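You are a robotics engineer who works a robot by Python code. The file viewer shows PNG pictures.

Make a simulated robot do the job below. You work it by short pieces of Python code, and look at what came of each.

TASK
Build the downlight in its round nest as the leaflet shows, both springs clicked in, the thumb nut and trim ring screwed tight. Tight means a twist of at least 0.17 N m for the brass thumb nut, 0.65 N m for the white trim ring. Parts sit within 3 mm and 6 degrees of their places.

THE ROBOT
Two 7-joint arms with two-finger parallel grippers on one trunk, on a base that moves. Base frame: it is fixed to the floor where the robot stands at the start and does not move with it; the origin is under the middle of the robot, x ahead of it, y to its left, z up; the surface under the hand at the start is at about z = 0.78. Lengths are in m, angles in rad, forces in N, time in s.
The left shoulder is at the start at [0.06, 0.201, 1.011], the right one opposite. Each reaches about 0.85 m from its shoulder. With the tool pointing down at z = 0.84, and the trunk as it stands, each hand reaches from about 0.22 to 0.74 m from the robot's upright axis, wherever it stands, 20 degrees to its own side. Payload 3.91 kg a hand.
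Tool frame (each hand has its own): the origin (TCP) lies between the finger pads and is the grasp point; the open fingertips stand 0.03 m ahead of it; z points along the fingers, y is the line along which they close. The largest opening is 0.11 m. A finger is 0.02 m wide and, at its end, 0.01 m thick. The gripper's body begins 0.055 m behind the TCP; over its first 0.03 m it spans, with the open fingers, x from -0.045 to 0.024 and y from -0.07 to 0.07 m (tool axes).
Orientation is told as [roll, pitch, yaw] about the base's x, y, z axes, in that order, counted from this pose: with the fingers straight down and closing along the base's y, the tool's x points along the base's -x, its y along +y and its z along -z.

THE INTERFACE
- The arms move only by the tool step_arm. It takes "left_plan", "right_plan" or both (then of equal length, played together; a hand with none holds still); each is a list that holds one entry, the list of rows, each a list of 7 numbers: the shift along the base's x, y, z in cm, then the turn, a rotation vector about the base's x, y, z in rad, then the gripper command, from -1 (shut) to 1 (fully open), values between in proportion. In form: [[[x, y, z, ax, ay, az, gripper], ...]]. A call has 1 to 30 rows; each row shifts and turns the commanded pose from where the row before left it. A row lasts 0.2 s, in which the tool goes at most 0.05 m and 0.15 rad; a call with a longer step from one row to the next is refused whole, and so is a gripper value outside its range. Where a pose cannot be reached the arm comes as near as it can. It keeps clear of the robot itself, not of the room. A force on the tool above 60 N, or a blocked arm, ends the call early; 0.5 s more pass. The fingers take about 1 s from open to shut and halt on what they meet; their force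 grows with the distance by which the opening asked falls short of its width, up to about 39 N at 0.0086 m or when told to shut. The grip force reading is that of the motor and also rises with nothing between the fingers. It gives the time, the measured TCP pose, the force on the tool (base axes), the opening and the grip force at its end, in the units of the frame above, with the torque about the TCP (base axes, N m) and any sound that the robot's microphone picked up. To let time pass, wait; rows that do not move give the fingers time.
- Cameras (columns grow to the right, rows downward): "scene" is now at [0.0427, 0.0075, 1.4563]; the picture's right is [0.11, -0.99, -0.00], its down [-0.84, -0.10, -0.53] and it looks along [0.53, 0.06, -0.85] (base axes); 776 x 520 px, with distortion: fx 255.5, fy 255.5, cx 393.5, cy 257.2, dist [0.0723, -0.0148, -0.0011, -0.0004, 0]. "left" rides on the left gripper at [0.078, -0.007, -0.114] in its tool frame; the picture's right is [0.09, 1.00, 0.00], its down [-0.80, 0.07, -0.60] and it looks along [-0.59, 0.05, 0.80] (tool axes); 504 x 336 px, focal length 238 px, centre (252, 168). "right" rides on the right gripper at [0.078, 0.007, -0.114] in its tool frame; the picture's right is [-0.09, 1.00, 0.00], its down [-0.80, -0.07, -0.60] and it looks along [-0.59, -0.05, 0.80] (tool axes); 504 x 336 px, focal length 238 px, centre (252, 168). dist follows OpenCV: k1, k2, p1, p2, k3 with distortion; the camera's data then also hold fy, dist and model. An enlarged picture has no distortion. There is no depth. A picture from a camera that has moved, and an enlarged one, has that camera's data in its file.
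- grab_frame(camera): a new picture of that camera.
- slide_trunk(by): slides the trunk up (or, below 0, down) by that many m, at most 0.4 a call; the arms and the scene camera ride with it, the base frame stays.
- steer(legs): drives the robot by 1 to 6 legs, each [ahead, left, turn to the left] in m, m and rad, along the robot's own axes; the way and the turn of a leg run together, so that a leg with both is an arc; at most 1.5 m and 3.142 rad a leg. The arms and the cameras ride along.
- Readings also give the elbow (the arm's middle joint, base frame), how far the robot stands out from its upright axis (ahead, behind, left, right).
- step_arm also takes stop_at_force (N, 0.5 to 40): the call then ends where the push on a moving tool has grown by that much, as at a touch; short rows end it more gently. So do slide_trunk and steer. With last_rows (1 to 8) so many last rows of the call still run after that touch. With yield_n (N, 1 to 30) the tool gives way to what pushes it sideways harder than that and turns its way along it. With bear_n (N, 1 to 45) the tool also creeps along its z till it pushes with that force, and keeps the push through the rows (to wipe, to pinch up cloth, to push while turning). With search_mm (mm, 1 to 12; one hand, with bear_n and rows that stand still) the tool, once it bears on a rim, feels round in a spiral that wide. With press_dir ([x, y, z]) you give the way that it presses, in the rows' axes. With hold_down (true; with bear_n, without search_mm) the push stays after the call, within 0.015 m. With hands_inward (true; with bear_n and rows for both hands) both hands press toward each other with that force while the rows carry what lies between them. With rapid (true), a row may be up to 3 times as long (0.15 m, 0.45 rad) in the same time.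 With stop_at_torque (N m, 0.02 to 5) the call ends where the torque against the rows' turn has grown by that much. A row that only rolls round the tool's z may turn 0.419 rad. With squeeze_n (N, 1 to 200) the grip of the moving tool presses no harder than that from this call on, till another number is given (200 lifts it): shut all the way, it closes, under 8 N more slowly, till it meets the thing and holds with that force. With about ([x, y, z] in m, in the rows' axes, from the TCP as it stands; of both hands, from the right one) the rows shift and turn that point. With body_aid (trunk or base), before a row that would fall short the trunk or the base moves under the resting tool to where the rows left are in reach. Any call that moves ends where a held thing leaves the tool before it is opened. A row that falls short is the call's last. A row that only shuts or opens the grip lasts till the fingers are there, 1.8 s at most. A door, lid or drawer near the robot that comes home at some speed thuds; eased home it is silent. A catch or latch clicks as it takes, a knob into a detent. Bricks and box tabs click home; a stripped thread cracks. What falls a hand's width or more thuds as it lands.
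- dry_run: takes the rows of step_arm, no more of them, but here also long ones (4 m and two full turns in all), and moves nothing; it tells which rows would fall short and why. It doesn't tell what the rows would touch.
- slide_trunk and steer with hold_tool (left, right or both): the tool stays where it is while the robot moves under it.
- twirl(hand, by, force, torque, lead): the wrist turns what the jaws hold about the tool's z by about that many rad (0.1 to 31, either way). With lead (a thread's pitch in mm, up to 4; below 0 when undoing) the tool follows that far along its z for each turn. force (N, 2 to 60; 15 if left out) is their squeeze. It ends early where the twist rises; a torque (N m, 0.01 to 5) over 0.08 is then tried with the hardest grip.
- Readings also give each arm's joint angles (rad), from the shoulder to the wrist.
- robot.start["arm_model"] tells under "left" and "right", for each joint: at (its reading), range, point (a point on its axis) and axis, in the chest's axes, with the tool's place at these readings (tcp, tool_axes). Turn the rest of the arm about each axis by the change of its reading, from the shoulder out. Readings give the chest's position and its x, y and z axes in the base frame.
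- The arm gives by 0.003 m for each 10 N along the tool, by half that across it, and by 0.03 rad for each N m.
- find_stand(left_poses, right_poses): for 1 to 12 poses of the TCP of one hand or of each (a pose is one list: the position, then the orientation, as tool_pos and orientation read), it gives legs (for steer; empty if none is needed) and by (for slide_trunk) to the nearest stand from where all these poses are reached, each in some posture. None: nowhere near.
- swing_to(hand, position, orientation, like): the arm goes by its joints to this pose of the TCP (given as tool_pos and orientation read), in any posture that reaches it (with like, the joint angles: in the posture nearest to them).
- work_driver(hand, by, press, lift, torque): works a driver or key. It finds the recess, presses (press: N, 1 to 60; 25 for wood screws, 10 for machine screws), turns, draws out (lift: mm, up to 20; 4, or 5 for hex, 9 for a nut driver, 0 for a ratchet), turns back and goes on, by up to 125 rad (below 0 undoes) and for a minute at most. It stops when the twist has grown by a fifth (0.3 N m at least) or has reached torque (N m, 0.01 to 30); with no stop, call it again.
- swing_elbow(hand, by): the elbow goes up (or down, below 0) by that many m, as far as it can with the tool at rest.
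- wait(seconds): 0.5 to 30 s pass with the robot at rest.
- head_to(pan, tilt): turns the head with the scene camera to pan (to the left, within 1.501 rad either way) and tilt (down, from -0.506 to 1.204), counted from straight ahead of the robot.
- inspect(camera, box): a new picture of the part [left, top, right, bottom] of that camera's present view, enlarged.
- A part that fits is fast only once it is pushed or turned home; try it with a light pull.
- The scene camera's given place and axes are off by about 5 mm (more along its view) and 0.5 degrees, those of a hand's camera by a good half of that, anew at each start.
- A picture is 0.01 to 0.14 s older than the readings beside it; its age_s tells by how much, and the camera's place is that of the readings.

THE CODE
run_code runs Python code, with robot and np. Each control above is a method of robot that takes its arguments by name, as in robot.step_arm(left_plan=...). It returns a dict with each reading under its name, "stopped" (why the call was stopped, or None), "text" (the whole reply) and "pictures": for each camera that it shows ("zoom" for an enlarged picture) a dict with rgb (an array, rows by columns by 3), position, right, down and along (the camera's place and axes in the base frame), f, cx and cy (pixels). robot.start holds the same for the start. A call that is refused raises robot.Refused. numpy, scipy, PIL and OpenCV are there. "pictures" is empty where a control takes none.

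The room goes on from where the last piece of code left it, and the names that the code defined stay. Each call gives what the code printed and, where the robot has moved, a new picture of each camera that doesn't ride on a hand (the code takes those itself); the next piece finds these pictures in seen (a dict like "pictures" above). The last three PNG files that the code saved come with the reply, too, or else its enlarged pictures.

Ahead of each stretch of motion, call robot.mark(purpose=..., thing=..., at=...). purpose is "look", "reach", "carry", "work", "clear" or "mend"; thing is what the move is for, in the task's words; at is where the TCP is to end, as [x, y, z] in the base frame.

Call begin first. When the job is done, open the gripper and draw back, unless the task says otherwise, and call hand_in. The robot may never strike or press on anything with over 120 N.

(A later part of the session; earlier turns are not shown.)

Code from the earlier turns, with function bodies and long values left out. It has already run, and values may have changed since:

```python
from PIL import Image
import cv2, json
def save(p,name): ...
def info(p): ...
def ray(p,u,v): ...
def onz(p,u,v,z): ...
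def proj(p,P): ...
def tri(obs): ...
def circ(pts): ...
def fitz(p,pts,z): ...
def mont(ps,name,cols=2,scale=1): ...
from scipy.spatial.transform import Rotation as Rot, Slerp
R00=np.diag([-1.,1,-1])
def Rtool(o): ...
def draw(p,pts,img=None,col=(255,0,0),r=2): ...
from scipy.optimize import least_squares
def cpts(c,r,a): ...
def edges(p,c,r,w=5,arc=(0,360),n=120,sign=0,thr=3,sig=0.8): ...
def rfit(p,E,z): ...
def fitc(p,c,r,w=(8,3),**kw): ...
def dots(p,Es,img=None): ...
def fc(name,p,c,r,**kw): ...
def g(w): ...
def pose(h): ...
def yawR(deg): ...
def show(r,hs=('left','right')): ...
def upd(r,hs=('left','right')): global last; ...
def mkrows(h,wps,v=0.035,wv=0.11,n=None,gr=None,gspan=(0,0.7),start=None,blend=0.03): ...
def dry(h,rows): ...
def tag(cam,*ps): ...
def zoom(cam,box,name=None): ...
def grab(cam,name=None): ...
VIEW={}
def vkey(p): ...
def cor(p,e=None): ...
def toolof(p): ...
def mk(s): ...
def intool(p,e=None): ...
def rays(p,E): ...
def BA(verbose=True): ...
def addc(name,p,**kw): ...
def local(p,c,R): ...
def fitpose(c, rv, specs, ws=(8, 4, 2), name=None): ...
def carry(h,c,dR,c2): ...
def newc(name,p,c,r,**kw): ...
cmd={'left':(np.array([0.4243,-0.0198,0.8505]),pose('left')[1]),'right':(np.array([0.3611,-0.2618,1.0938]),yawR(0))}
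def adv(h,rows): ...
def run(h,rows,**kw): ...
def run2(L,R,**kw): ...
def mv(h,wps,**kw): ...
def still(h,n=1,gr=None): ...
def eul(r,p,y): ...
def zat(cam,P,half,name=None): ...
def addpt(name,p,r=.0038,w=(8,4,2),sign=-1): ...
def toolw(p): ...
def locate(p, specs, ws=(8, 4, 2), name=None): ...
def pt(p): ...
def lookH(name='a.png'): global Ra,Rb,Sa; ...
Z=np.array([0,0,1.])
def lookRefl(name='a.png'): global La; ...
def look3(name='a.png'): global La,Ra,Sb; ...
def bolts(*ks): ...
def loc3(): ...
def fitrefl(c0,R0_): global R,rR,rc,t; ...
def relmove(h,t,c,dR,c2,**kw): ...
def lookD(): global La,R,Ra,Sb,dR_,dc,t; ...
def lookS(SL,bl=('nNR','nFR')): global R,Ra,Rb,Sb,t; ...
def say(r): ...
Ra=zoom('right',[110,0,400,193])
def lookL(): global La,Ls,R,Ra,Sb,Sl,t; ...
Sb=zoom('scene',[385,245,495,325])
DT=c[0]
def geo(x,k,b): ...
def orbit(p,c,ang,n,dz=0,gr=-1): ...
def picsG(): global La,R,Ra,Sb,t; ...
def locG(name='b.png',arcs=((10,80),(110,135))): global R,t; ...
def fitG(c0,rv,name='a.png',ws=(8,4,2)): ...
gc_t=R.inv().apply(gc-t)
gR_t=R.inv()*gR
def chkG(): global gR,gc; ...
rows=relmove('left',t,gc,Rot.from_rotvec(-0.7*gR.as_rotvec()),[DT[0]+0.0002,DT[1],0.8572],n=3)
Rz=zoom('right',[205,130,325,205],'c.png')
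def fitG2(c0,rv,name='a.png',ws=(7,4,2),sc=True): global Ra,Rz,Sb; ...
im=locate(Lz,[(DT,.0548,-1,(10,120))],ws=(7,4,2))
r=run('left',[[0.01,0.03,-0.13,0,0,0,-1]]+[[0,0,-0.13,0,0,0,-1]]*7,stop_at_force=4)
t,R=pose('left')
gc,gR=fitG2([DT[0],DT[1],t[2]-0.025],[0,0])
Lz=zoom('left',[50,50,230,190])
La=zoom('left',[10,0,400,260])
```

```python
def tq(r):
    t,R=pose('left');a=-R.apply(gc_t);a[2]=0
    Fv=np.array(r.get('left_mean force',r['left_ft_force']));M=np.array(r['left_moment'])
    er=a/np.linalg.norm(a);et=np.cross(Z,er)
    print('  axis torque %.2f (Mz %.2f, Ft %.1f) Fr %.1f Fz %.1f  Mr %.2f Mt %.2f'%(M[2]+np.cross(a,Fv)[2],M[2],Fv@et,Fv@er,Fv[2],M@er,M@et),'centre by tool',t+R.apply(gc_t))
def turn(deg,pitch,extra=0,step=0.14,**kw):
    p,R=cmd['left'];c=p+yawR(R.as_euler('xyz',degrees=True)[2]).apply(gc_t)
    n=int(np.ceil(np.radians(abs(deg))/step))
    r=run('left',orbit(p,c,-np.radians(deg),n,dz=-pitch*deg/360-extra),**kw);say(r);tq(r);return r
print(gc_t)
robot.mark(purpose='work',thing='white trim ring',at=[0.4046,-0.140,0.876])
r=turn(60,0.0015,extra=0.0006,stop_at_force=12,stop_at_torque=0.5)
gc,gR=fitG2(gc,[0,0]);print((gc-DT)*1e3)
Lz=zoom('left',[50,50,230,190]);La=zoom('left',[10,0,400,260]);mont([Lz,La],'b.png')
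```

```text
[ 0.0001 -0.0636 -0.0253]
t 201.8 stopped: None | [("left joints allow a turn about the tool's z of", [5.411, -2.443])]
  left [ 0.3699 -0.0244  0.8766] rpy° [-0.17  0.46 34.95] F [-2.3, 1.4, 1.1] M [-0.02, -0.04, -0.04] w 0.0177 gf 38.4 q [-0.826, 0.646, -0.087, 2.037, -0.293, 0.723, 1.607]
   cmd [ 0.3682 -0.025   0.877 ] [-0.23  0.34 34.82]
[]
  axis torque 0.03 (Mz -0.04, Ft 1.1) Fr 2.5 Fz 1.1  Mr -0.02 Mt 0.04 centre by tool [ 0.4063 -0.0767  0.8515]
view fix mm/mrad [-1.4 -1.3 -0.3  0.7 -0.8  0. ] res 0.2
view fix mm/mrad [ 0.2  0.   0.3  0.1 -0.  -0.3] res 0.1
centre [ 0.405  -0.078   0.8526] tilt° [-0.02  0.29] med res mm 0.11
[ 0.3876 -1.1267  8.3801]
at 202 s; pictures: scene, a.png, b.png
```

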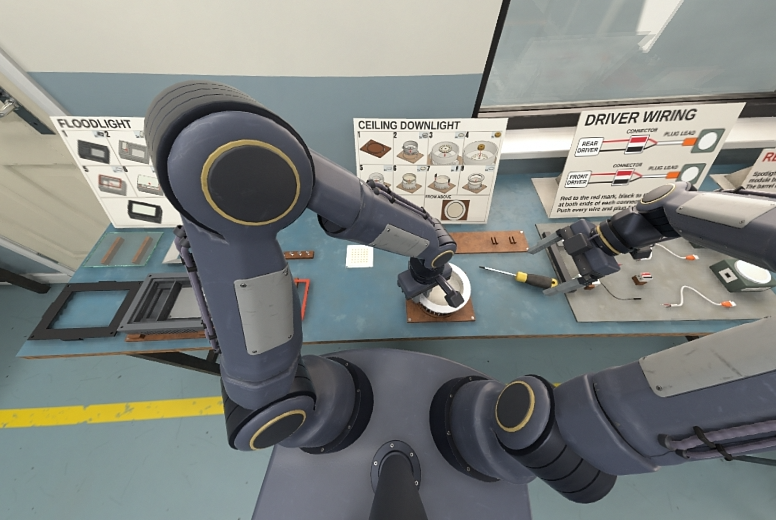

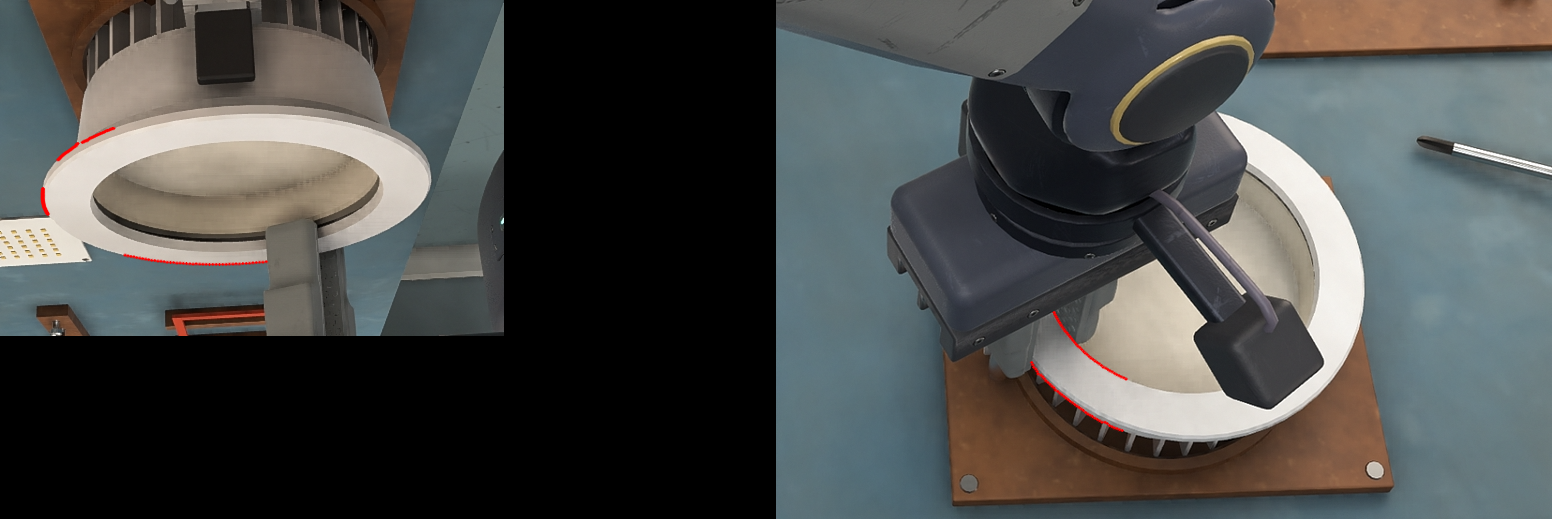

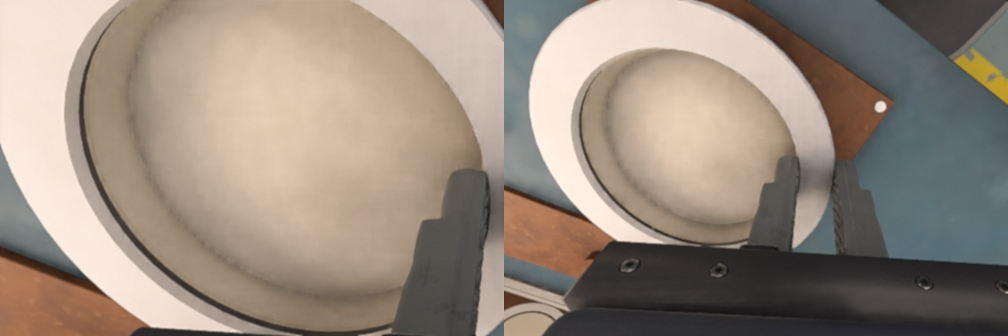

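```python
def turn(deg,pitch,extra=0,step=0.14,shift=(0,0),**kw):
    p,R=cmd['left'];c=p+yawR(R.as_euler('xyz',degrees=True)[2]).apply(gc_t)
    n=int(np.ceil(np.radians(abs(deg))/step))
    rows=orbit(p,c,-np.radians(deg),n,dz=-pitch*deg/360-extra)
    m=min(n,4)
    for w in rows[:m]: w[0]+=shift[0]*100/m;w[1]+=shift[1]*100/m
    r=run('left',rows,**kw);say(r);tq(r);return r
G1=zoom('right',[235,160,295,200]);Lg1=zoom('left',[70,110,160,170])
r=turn(120,0.0015,extra=0.0002,shift=(-0.0007,0.0005),stop_at_force=12,stop_at_torque=0.4)
gc,gR=fitG2(gc,[0,0]);print((gc-DT)*1e3)
G2=zoom('right',[235,160,295,200]);Lg2=zoom('left',[70,110,160,170]);mont([G1,G2,Lg1,Lg2],'b.png')
```

```text
t 209.6 stopped: None | [("left joints allow a turn about the tool's z of", [2.967, -4.538])]
  left [ 0.4683 -0.0694  0.8762] rpy° [ -0.23   0.69 -84.51] F [-1.8, 0.1, -2.7] M [-0.01, 0.03, 0.1] w 0.0177 gf 39.5 q [-0.408, 0.901, 0.394, 1.627, -0.684, 1.037, -0.307]
   cmd [ 0.4673 -0.0712  0.8763] [ -0.23   0.34 -85.18]
[]
  axis torque 0.12 (Mz 0.10, Ft 0.3) Fr -1.8 Fz -2.7  Mr -0.01 Mt 0.03 centre by tool [ 0.4049 -0.0753  0.8512]
view fix mm/mrad [-1.4 -1.2 -0.3  0.7 -0.7 -0.3] res 0.19
view fix mm/mrad [ 0.2  0.   0.4  0.1 -0.1 -0.6] res 0.1
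centre [ 0.4044 -0.077   0.8515] tilt° [ 0.16 -0.09] med res mm 0.2
[-0.2278 -0.1167  7.3109]
at 210 s; pictures: scene, a.png, b.png
```

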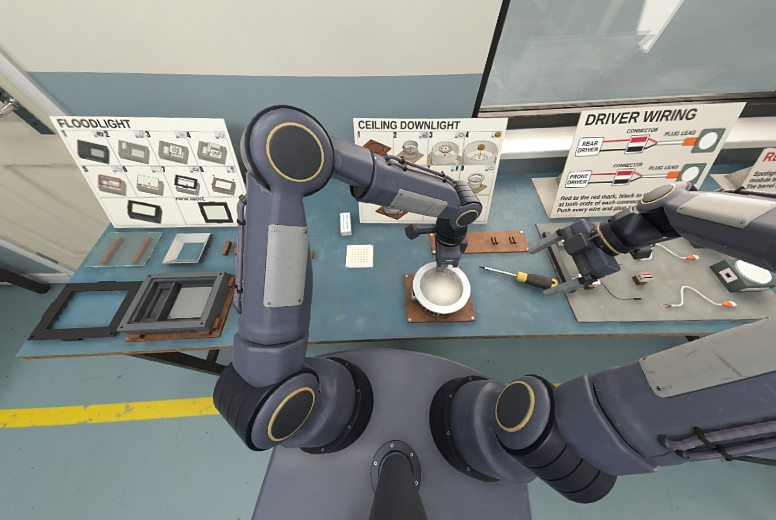

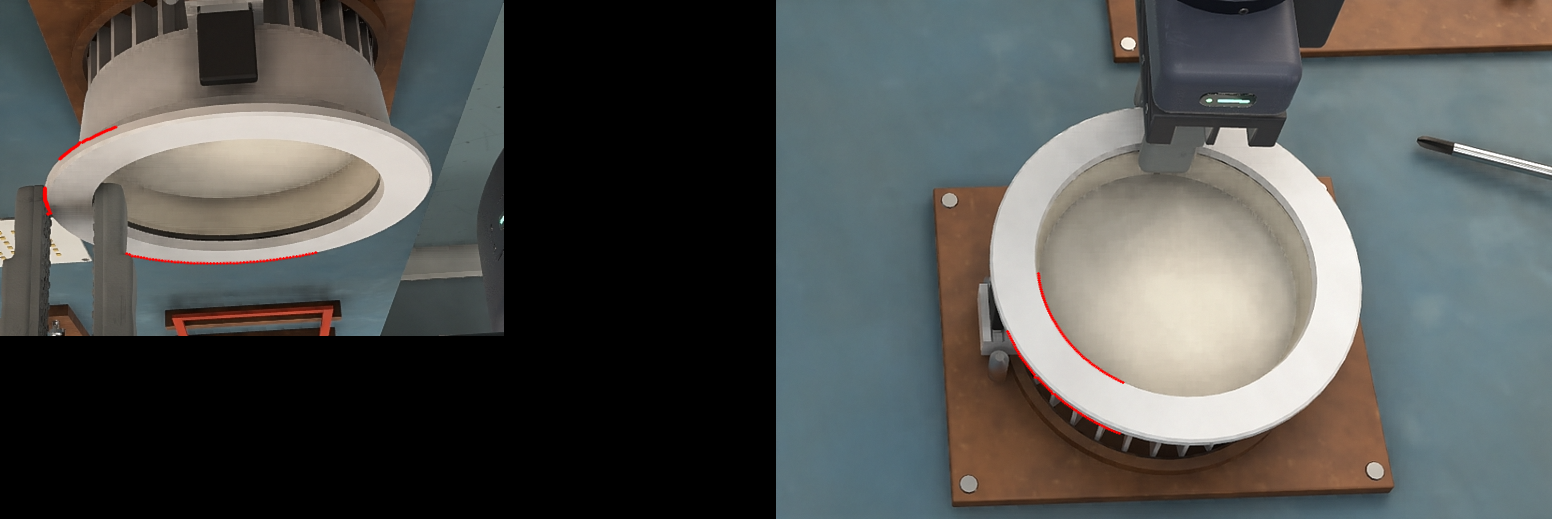

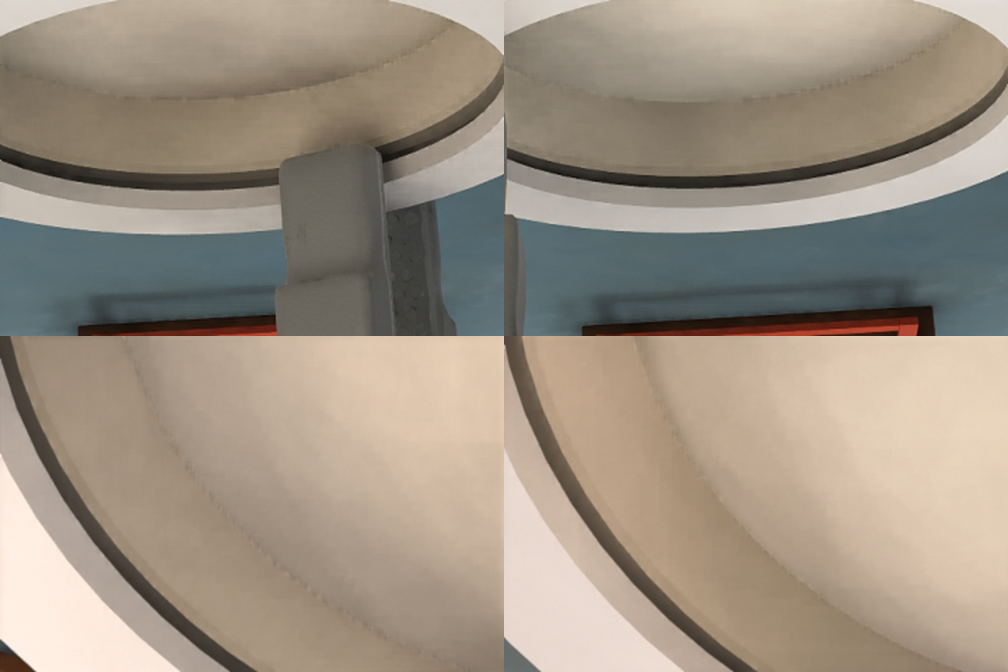

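```python
p,R=cmd['left'];c=p+yawR(-85.18).apply(gc_t)
dry('left',orbit(p,c,-np.radians(140),18))
r=turn(140,0.0022,extra=0.001,shift=(-0.0004,0.0),stop_at_force=12,stop_at_torque=0.4)
G3=zoom('right',[235,160,295,200]);Lg3=zoom('left',[70,110,160,170]);mont([G2,G3,Lg2,Lg3],'b.png')
gc,gR=fitG2(gc,[0,0]);print((gc-DT)*1e3)
```

```text
every row is in reach
t 216.2 stopped: None | [("left joints allow a turn about the tool's z of", [0.873, -6.283])]
  left [ 0.3588 -0.121   0.8746] rpy° [ -0.4    0.52 135.05] F [1.8, 0.7, -0.7] M [-0.1, -0.06, 0.05] w 0.0177 gf 38.7 q [-0.333, 1.07, 0.864, 1.805, -1.045, 1.187, -2.19]
   cmd [ 0.3584 -0.1216  0.8744] [ -0.23   0.34 134.82]
[]
  axis torque 0.10 (Mz 0.05, Ft 0.8) Fr -1.8 Fz -0.7  Mr 0.11 Mt -0.03 centre by tool [ 0.4039 -0.0759  0.8498]
view fix mm/mrad [-1.4 -1.3 -0.2  0.7 -0.7 -0.4] res 0.17
view fix mm/mrad [ 0.2  0.   0.4  0.1 -0.1 -0.4] res 0.09
centre [ 0.4037 -0.0774  0.8502] tilt° [ 0.04 -0.1 ] med res mm 0.19
[-0.9091 -0.4827  6.0119]
at 216 s; pictures: scene, b.png, a.png
```

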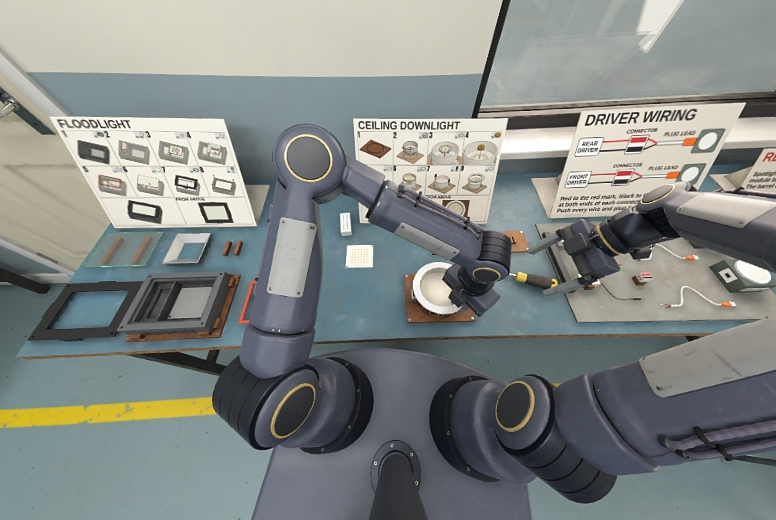

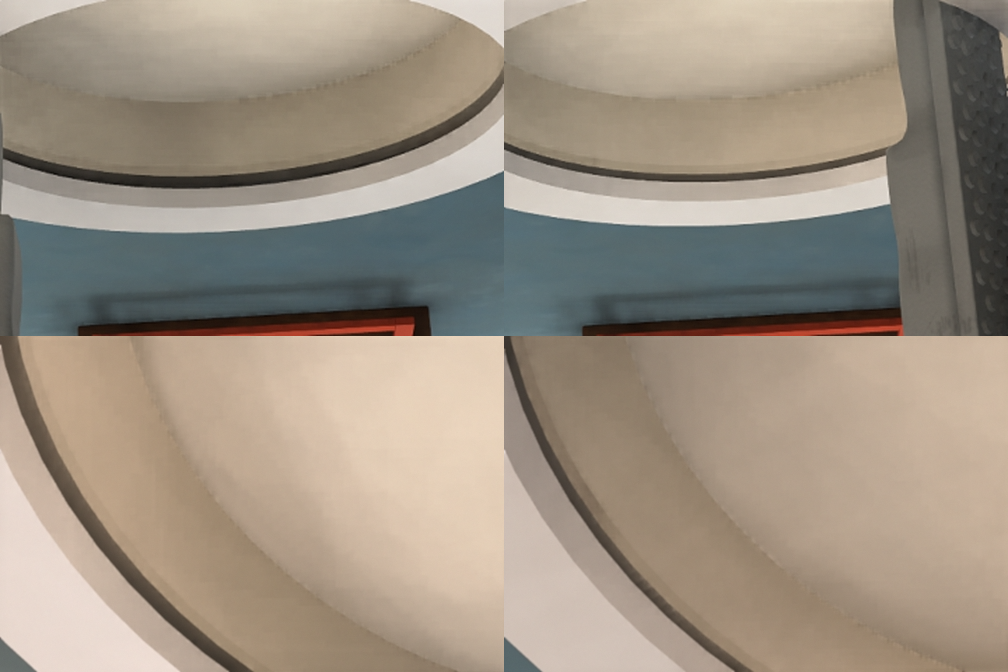

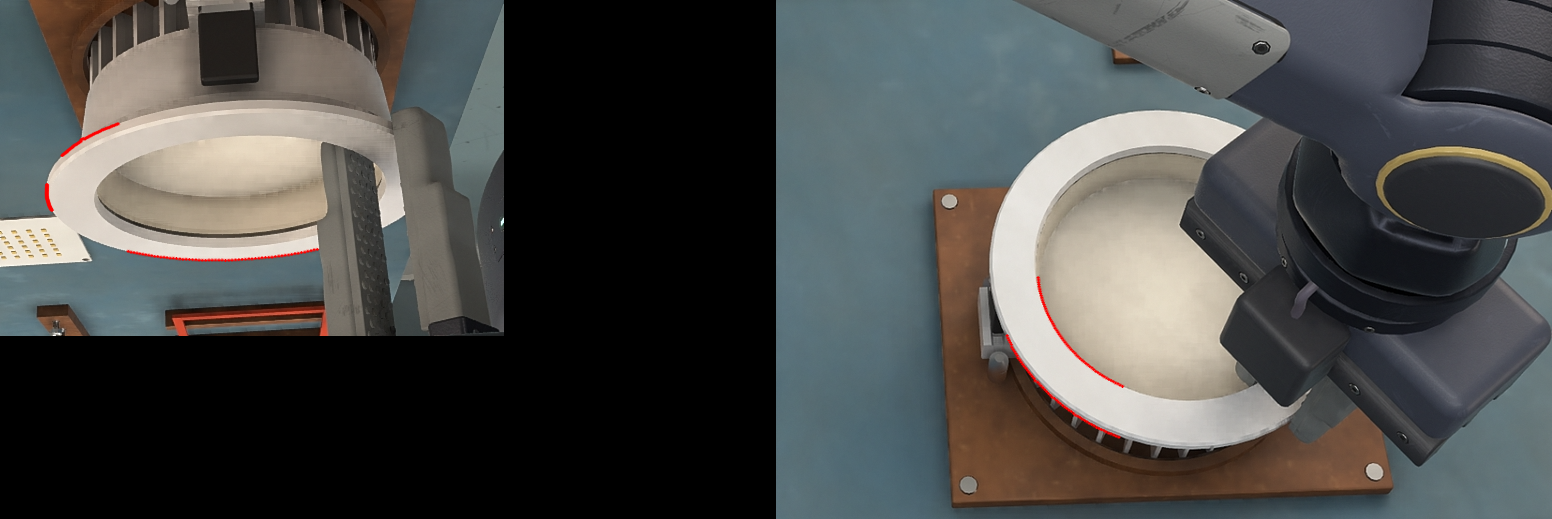

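```python
r=run('left',still('left',1,g(0.036)))
p,R=cmd['left'];c=p+yawR(134.82).apply(gc_t);print(c)
rows=orbit(p,c,np.radians(290),30,dz=0.0008,gr=g(0.036))
for w in rows: w[0]+=0.07/30
txt=robot.dry_run(left_plan=[rows])['text'];print(txt)
if txt.startswith('every'):
    r=run('left',rows,rapid=True);tq(r)
    La=zoom('left',[10,0,400,260])
    gc,gR=fitG2(gc,[0,0]);print((gc-DT)*1e3)
    y=np.degrees(r['left_orientation'][2])
    im=locate(La,[(gc-[0,0,.0005],.0735,-1,(y-145,y-40)),(gc-[0,0,.0005],.0548,1,(y+130,y+215))]+bolts('nNL'),ws=(6,3,2));t,R=pt(La)
    print('ring centre in tool',R.inv().apply(gc-t));mont([im],'b.png',cols=1)
```

```text
t 216.8 stopped: None | [('left_mean force', [0.6, 0.22, -0.48]), ('right_mean force', [-0.05, 0.31, -0.22]), ("left joints allow a turn about the tool's z of", [0.873, -6.283])]
  left [ 0.3584 -0.1212  0.8751] rpy° [ -0.4    0.4  135.05] F [0.1, 1.3, -0.2] M [0.0, -0.01, 0.01] w 0.0359 gf 0.2 q [-0.333, 1.068, 0.866, 1.805, -1.044, 1.189, -2.192]
   cmd [ 0.3584 -0.1216  0.8744] [ -0.23   0.34 134.82]
[ 0.4035 -0.0766  0.8491]
every row is in reach
t 223.4 stopped: None | [("left joints allow a turn about the tool's z of", [5.934, -1.571])]
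  left [ 0.3467 -0.0489  0.8736] rpy° [-0.06  0.17 65.09] F [-1.0, 0.4, 0.7] M [-0.01, 0.01, 0.01] w 0.0359 gf 0.0 q [-1.005, 0.686, -0.188, 2.037, -0.169, 0.693, 2.124]
   cmd [ 0.3466 -0.0497  0.8752] [-0.23  0.34 64.82]
  axis torque 0.01 (Mz 0.01, Ft 0.1) Fr 1.1 Fz 0.7  Mr 0.01 Mt -0.00 centre by tool [ 0.4044 -0.0757  0.8484]
view fix mm/mrad [-1.4 -1.3 -0.2  0.7 -0.7 -0.2] res 0.2
view fix mm/mrad [ 0.2  0.1  0.4  0.  -0.1 -0.5] res 0.06
centre [ 0.4037 -0.0768  0.8498] tilt° [ 0.16 -0.06] med res mm 0.14
[-0.9073  0.1475  5.6257]
view fix mm/mrad [ 0.7 -0.4 -0.7  1.5  0.3 -0.2] res 0.11
tool by camera [ 0.3457 -0.0498  0.8743] [-0.01  0.35 65.07]
ring centre in tool [ 0.0002 -0.064  -0.0245]
at 223 s; pictures: scene, a.png, b.png
```

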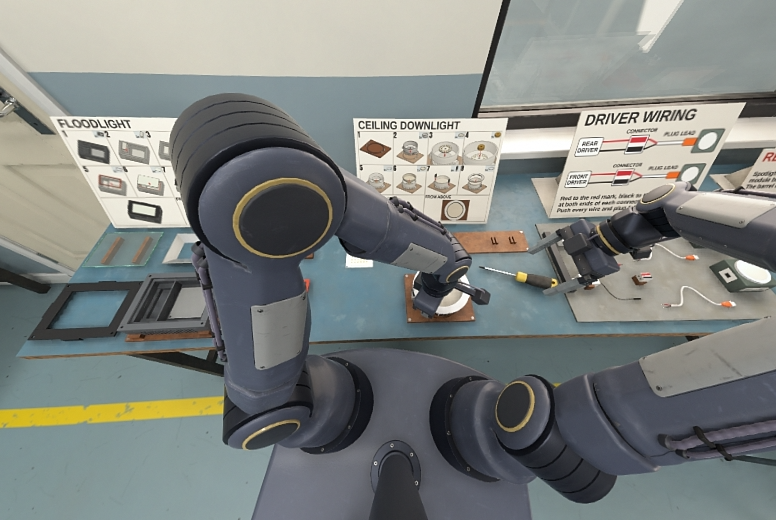

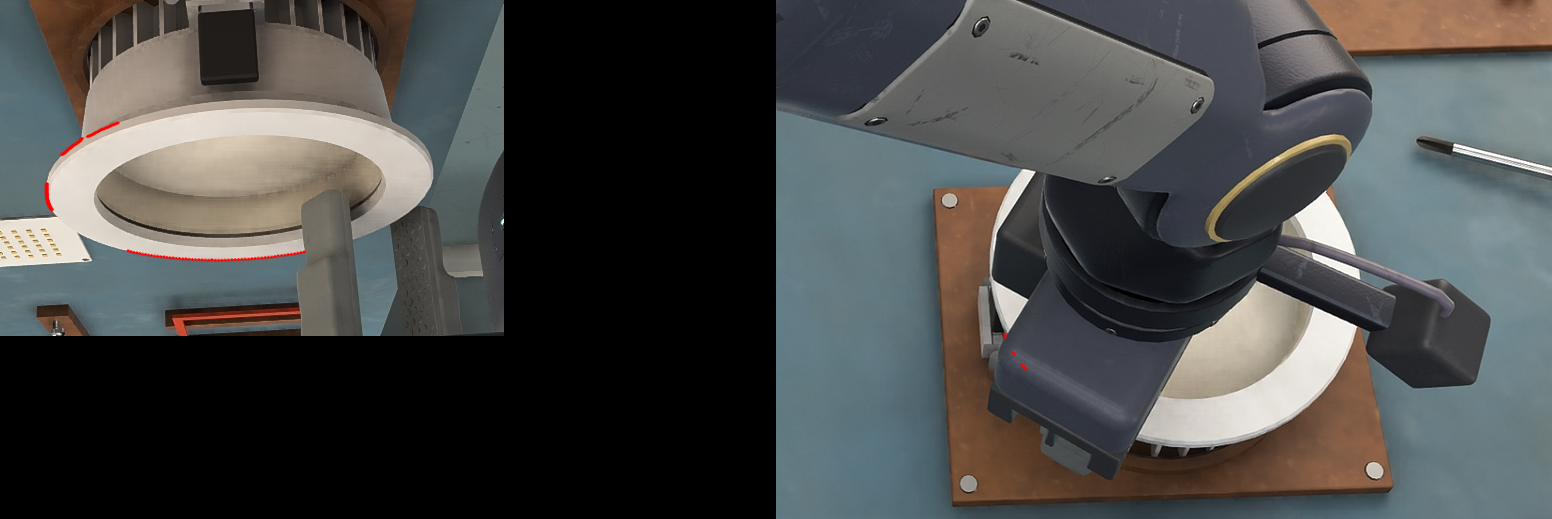

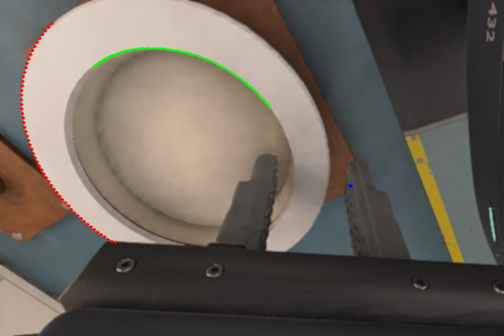

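```python
r=run('left',[[0.02,-0.01,0.15,0,0,0,g(0.028)]]+still('left',1,-1),squeeze_n=200);tq(r)
def ringtool():
    La=zoom('left',[10,0,400,260]);q=dict(intool(La))
    for k in('position','right','down','along'): q[k]=R00@q[k]
    sp=[(.0735,-1,(-150,-40)),(.0548,1,(125,215))];x=gc_t.copy()
    for w in(6,3,2):
        Es=[edges(q,x-[0,0,.0005],r_,w=w,sign=sg,arc=a,n=50) for r_,sg,a in sp]
        def f(x):
            o=[]
            for (r_,sg,a),E in zip(sp,Es):
                D=rays(q,E);tt=(x[2]-.0005-q['position'][2])/D[:,2];Q=q['position']+D*tt[:,None];o.append(np.linalg.norm(Q[:,:2]-x[:2],axis=1)-r_)
            return np.concatenate(o)
        s=least_squares(f,x,loss='cauchy',f_scale=.0003);x=s.x
    print('ring in tool',x,'res',np.median(np.abs(s.fun)));return x,dots(La,Es)
x,im=ringtool()
Gf=zoom('right',[265,155,325,195]);mont([im,Gf],'a.png')
```

```text
t 224.0 stopped: None | [("left joints allow a turn about the tool's z of", [5.934, -1.571])]
  left [ 0.347  -0.0479  0.876 ] rpy° [ 0.    0.17 65.09] F [0.2, -1.0, 0.4] M [0.02, 0.0, -0.01] w 0.0177 gf 38.0 q [-1.005, 0.682, -0.187, 2.035, -0.169, 0.702, 2.122]
   cmd [ 0.3468 -0.0498  0.8767] [-0.23  0.34 64.82]
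  axis torque 0.04 (Mz -0.01, Ft 0.8) Fr -0.6 Fz 0.4  Mr -0.02 Mt -0.01 centre by tool [ 0.4047 -0.0747  0.8507]
ring in tool [-0.     -0.0627 -0.0239] res 0.00013969576556390612
at 224 s; pictures: scene, a.png
```

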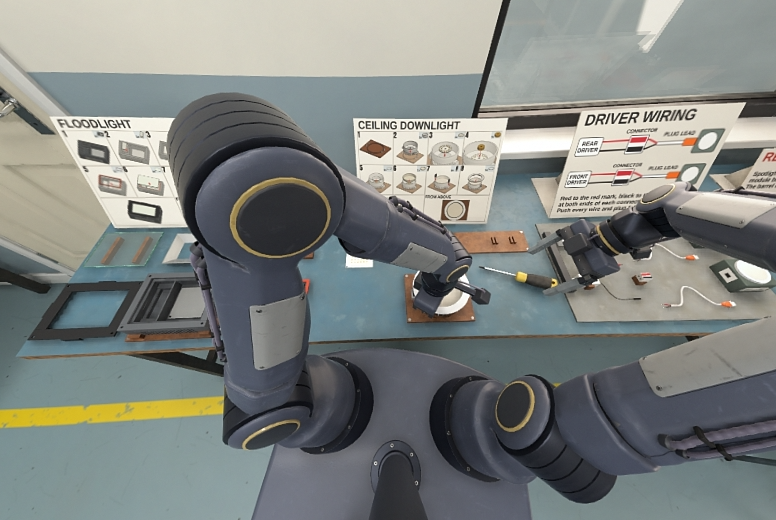

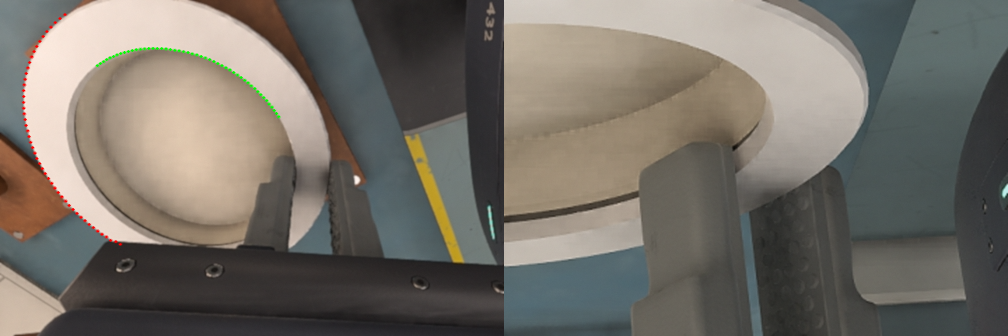

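```python
Gf=zoom('right',[277,163,313,187])
im=cv2.resize(Gf['rgb'],None,fx=2,fy=2,interpolation=cv2.INTER_CUBIC).astype(float)
im=np.clip((im-50)*1.9,0,255).astype(np.uint8)
t,R=pose('left')
pts=[t+R.apply([sx*.0095,sy*.0095,-.03]) for sx in(-1,1) for sy in(-1,1)]
b=draw(cor(Gf),pts,r=2);b=draw(cor(Gf),cpts([gc[0],gc[1],0.8442],.0548,np.radians(np.arange(120,200,3))),b,(0,255,0),1);b=draw(cor(Gf),cpts(gc,.0553,np.radians(np.arange(120,200,3))),b,(0,0,255),1)
mont([im,cv2.resize(b,None,fx=2,fy=2)],'a.png',cols=1)
```

```text
at 224 s; pictures: a.png
```

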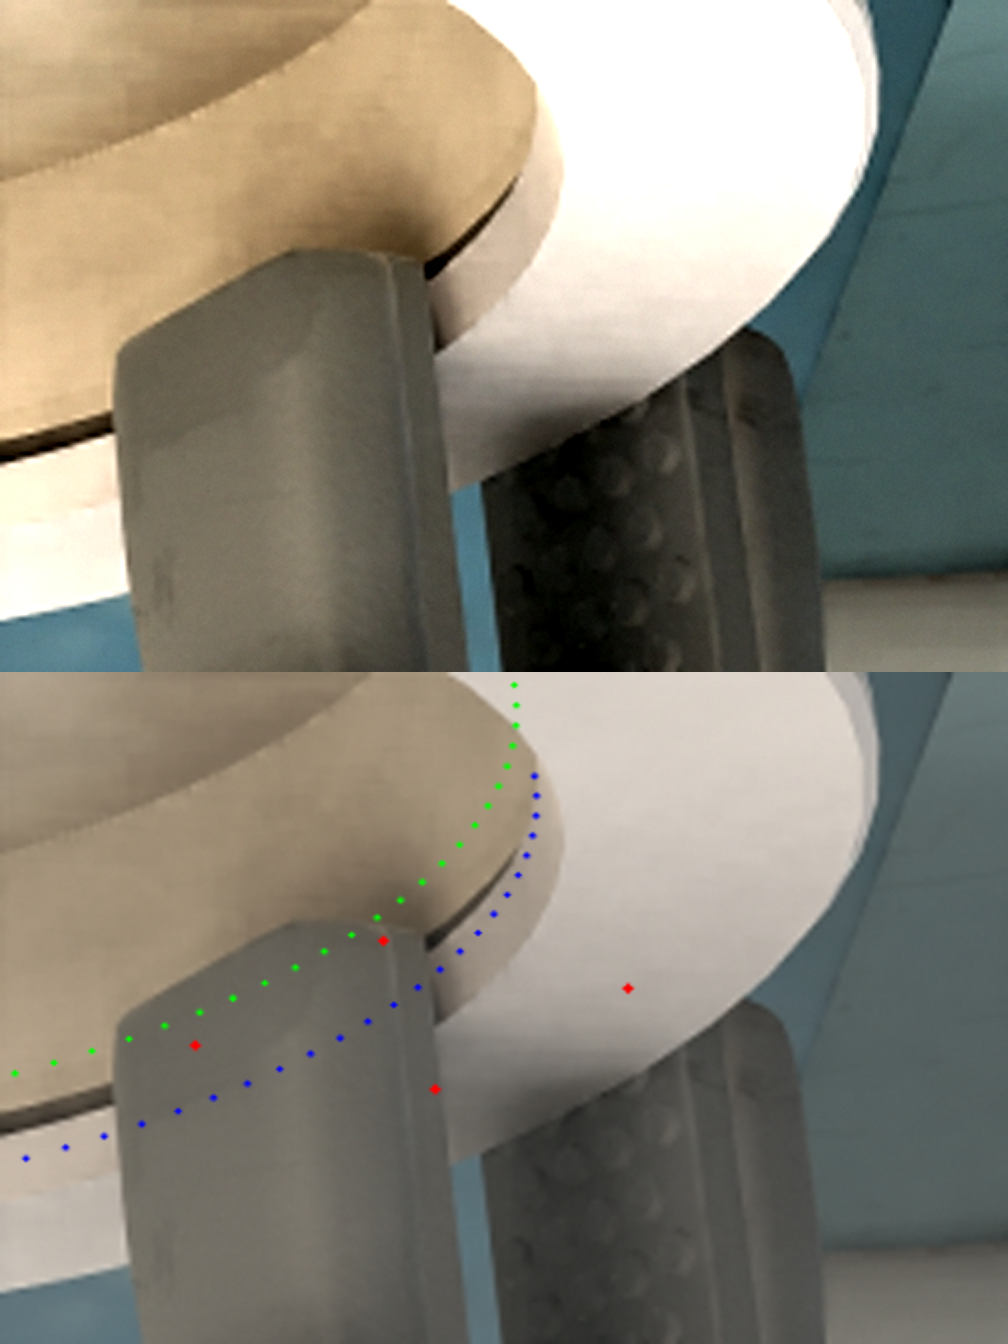

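```python
r=run('left',still('left',1,g(0.026))+[[0,0,0.17,0,0,0,g(0.026)]]+still('left',1,g(0.026))+still('left',1,-1),squeeze_n=200);tq(r)
Gf=zoom('right',[277,163,313,187])
im=cv2.resize(Gf['rgb'],None,fx=2,fy=2,interpolation=cv2.INTER_CUBIC).astype(float)
Image.fromarray(np.clip((im-40)*1.5,0,255).astype(np.uint8)).save('a.png')
x,_=ringtool()
```

```text
t 226.0 stopped: None | [('left_mean force', [0.15, -0.11, 0.54]), ('right_mean force', [-0.24, -0.18, 0.16]), ("left joints allow a turn about the tool's z of", [5.934, -1.571])]
  left [ 0.3471 -0.0484  0.8764] rpy° [-0.11  0.69 64.92] F [-1.1, -2.3, 2.9] M [0.0, -0.05, -0.03] w 0.0176 gf 39.2 q [-0.998, 0.675, -0.185, 2.035, -0.166, 0.702, 2.114]
   cmd [ 0.3468 -0.0498  0.8784] [-0.23  0.34 64.82]
  axis torque -0.03 (Mz -0.03, Ft 0.0) Fr -0.2 Fz 0.5  Mr -0.02 Mt 0.05 centre by tool [ 0.4047 -0.0756  0.8512]
ring in tool [ 0.0003 -0.0628 -0.0275] res 0.00020111571539668457
at 226 s; pictures: scene, a.png
```

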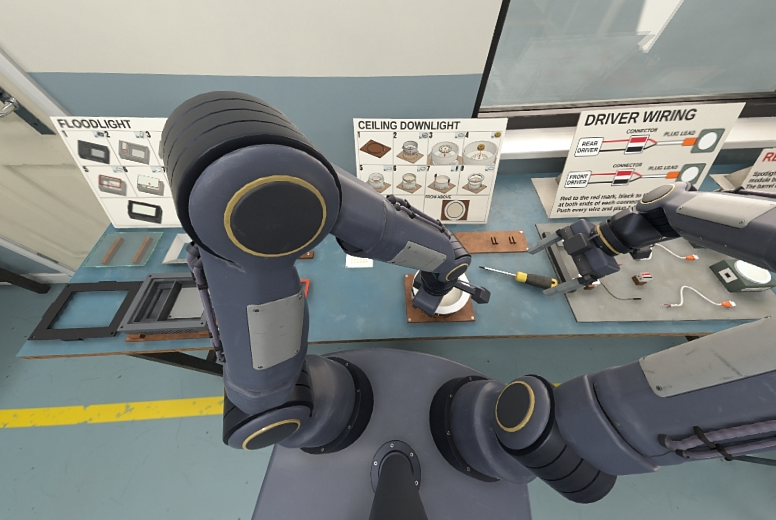

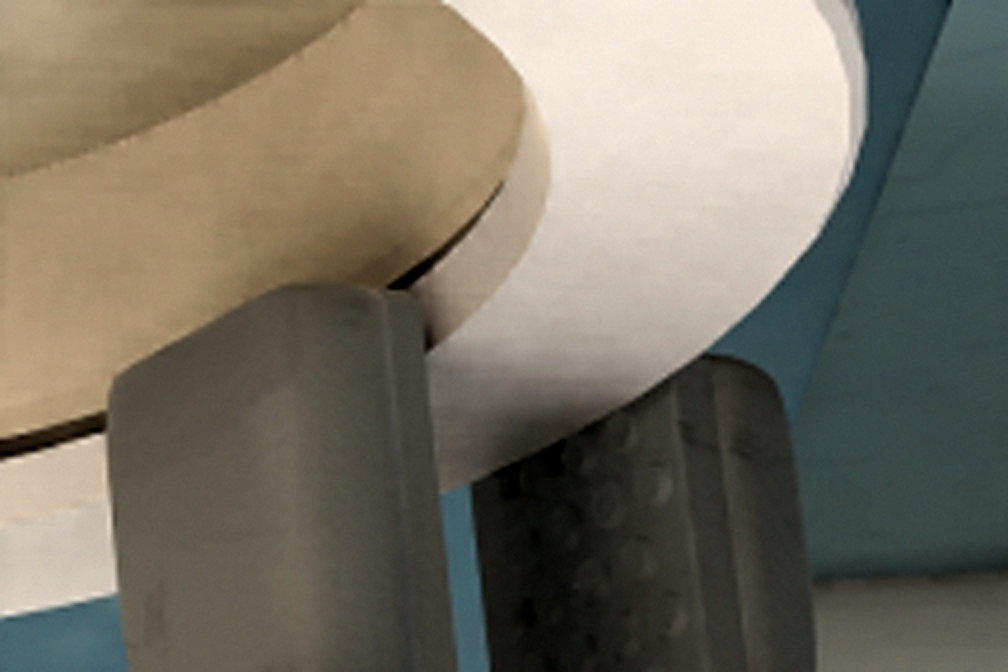

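```python
gc_t=np.array([0.0001,-0.0636,-0.026])
r=turn(135,0.003,extra=0.0008,shift=(0.0003,-0.0003),stop_at_force=8,stop_at_torque=0.25)
G4=zoom('right',[235,160,295,200]);Lg4=zoom('left',[70,110,160,170]);mont([G3,G4,Lg3,Lg4],'b.png')
```

```text
t 232.4 stopped: None | [("left joints allow a turn about the tool's z of", [3.142, -4.363])]
  left [ 0.4652 -0.0533  0.8781] rpy° [ -0.4    0.52 -69.84] F [-2.2, 0.0, 2.1] M [-0.09, 0.19, 0.08] w 0.0176 gf 38.8 q [-0.403, 0.857, 0.356, 1.674, -0.648, 1.004, -0.091]
   cmd [ 0.4645 -0.0554  0.8765] [ -0.23   0.34 -70.18]
[]
  axis torque 0.13 (Mz 0.08, Ft 0.8) Fr -2.1 Fz 2.1  Mr -0.02 Mt 0.21 centre by tool [ 0.4053 -0.0752  0.8525]
at 232 s; pictures: scene, b.png
```

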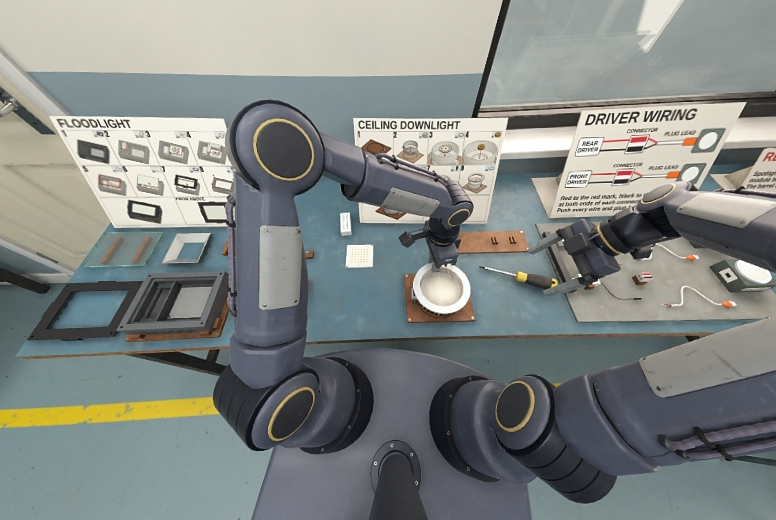

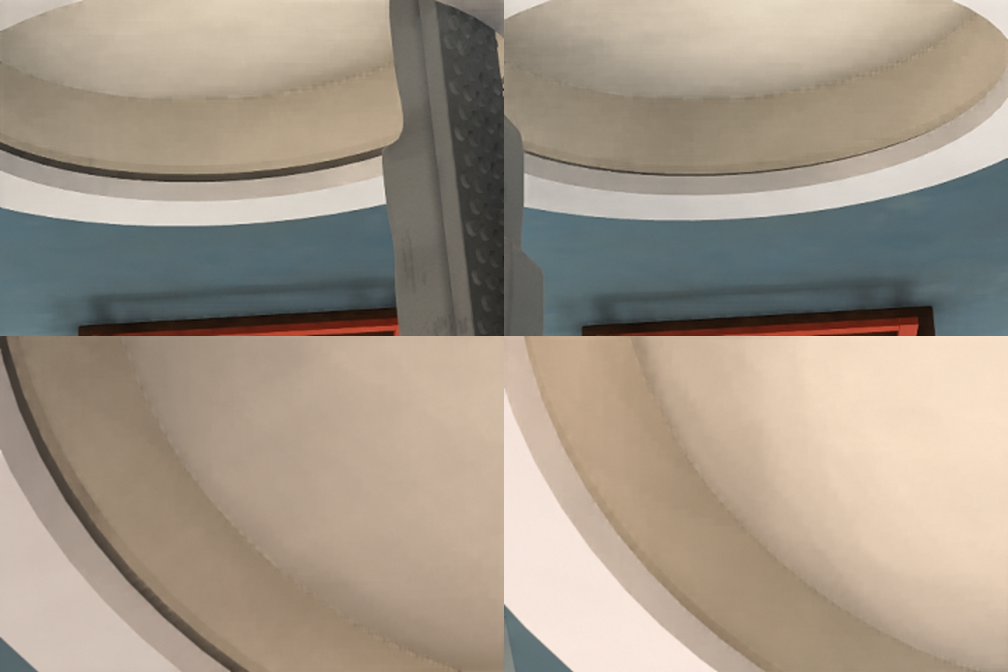

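```python
r=turn(50,0.003,extra=0.0002,step=0.03,shift=(-0.0004,0.0),stop_at_force=10,stop_at_torque=0.25)
G5=zoom('right',[235,160,295,200]);Rz=zoom('right',[170,80,350,200]);Sb=zoom('scene',[385,245,495,325]);La=zoom('left',[10,0,400,260]);mont([G5,Rz,La,Sb],'b.png')
```

```text
t 239.1 stopped: None | [("left joints allow a turn about the tool's z of", [2.443, -5.061])]
  left [ 0.4607 -0.1068  0.877 ] rpy° [  -0.52    0.63 -119.98] F [1.2, -0.6, 2.3] M [0.04, 0.15, 0.07] w 0.0175 gf 39.4 q [-0.408, 0.993, 0.524, 1.55, -0.782, 1.119, -0.806]
   cmd [ 0.4593 -0.1089  0.8759] [  -0.23    0.34 -120.18]
[]
  axis torque 0.08 (Mz 0.07, Ft 0.1) Fr 1.3 Fz 2.3  Mr -0.04 Mt 0.15 centre by tool [ 0.4055 -0.0748  0.8516]
at 239 s; pictures: scene, b.png
```

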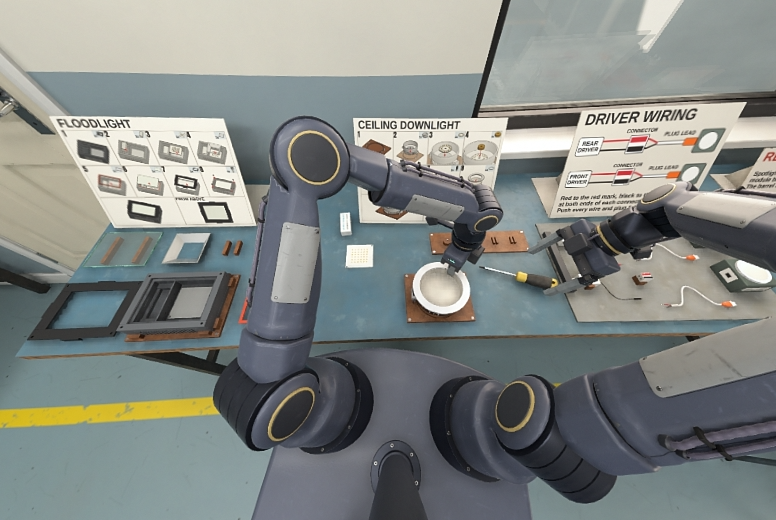

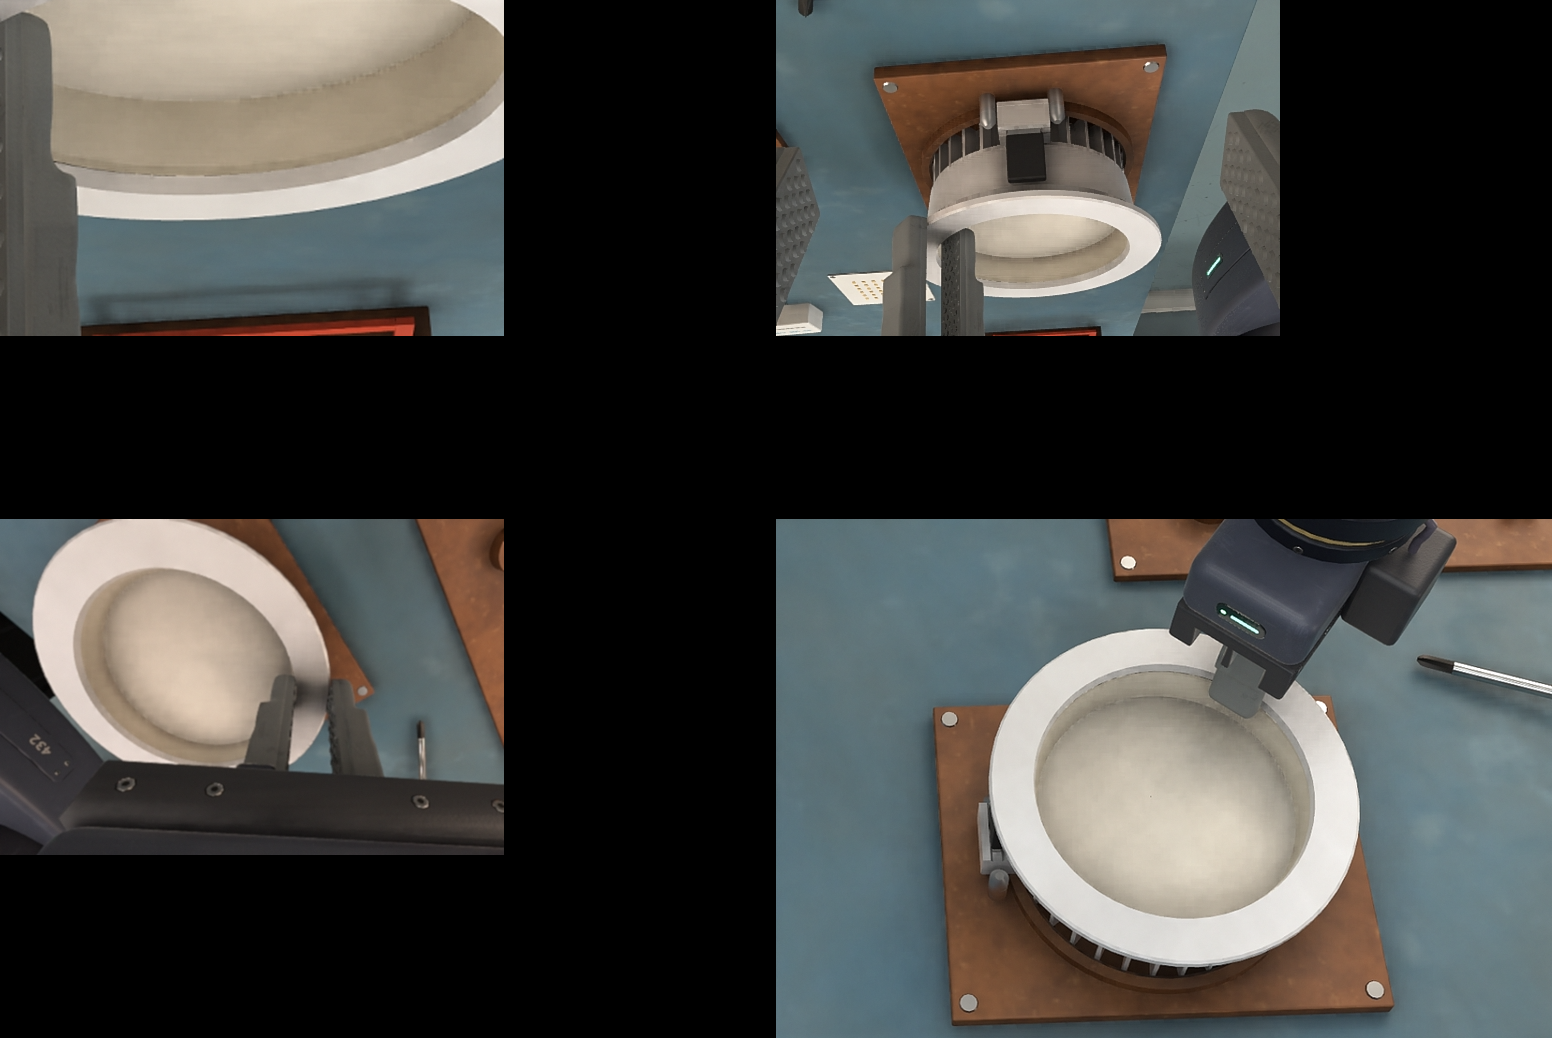

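```python
x,_=ringtool()
t,R=pose('left')
Gf=zat('right',t-[0,0,.03],20);Sf=zat('scene',t-[0,0,.03],18)
im=cv2.resize(Gf['rgb'],None,fx=1.5,fy=1.5,interpolation=cv2.INTER_CUBIC).astype(float)
mont([np.clip((im-40)*1.4,0,255).astype(np.uint8),Sf,cv2.resize(zoom('left',[215,115,295,168])['rgb'],None,fx=1.5,fy=1.5)],'a.png')
```

```text
ring in tool [ 0.0011 -0.0634 -0.0294] res 0.00023091995597398357
at 239 s; pictures: a.png
```

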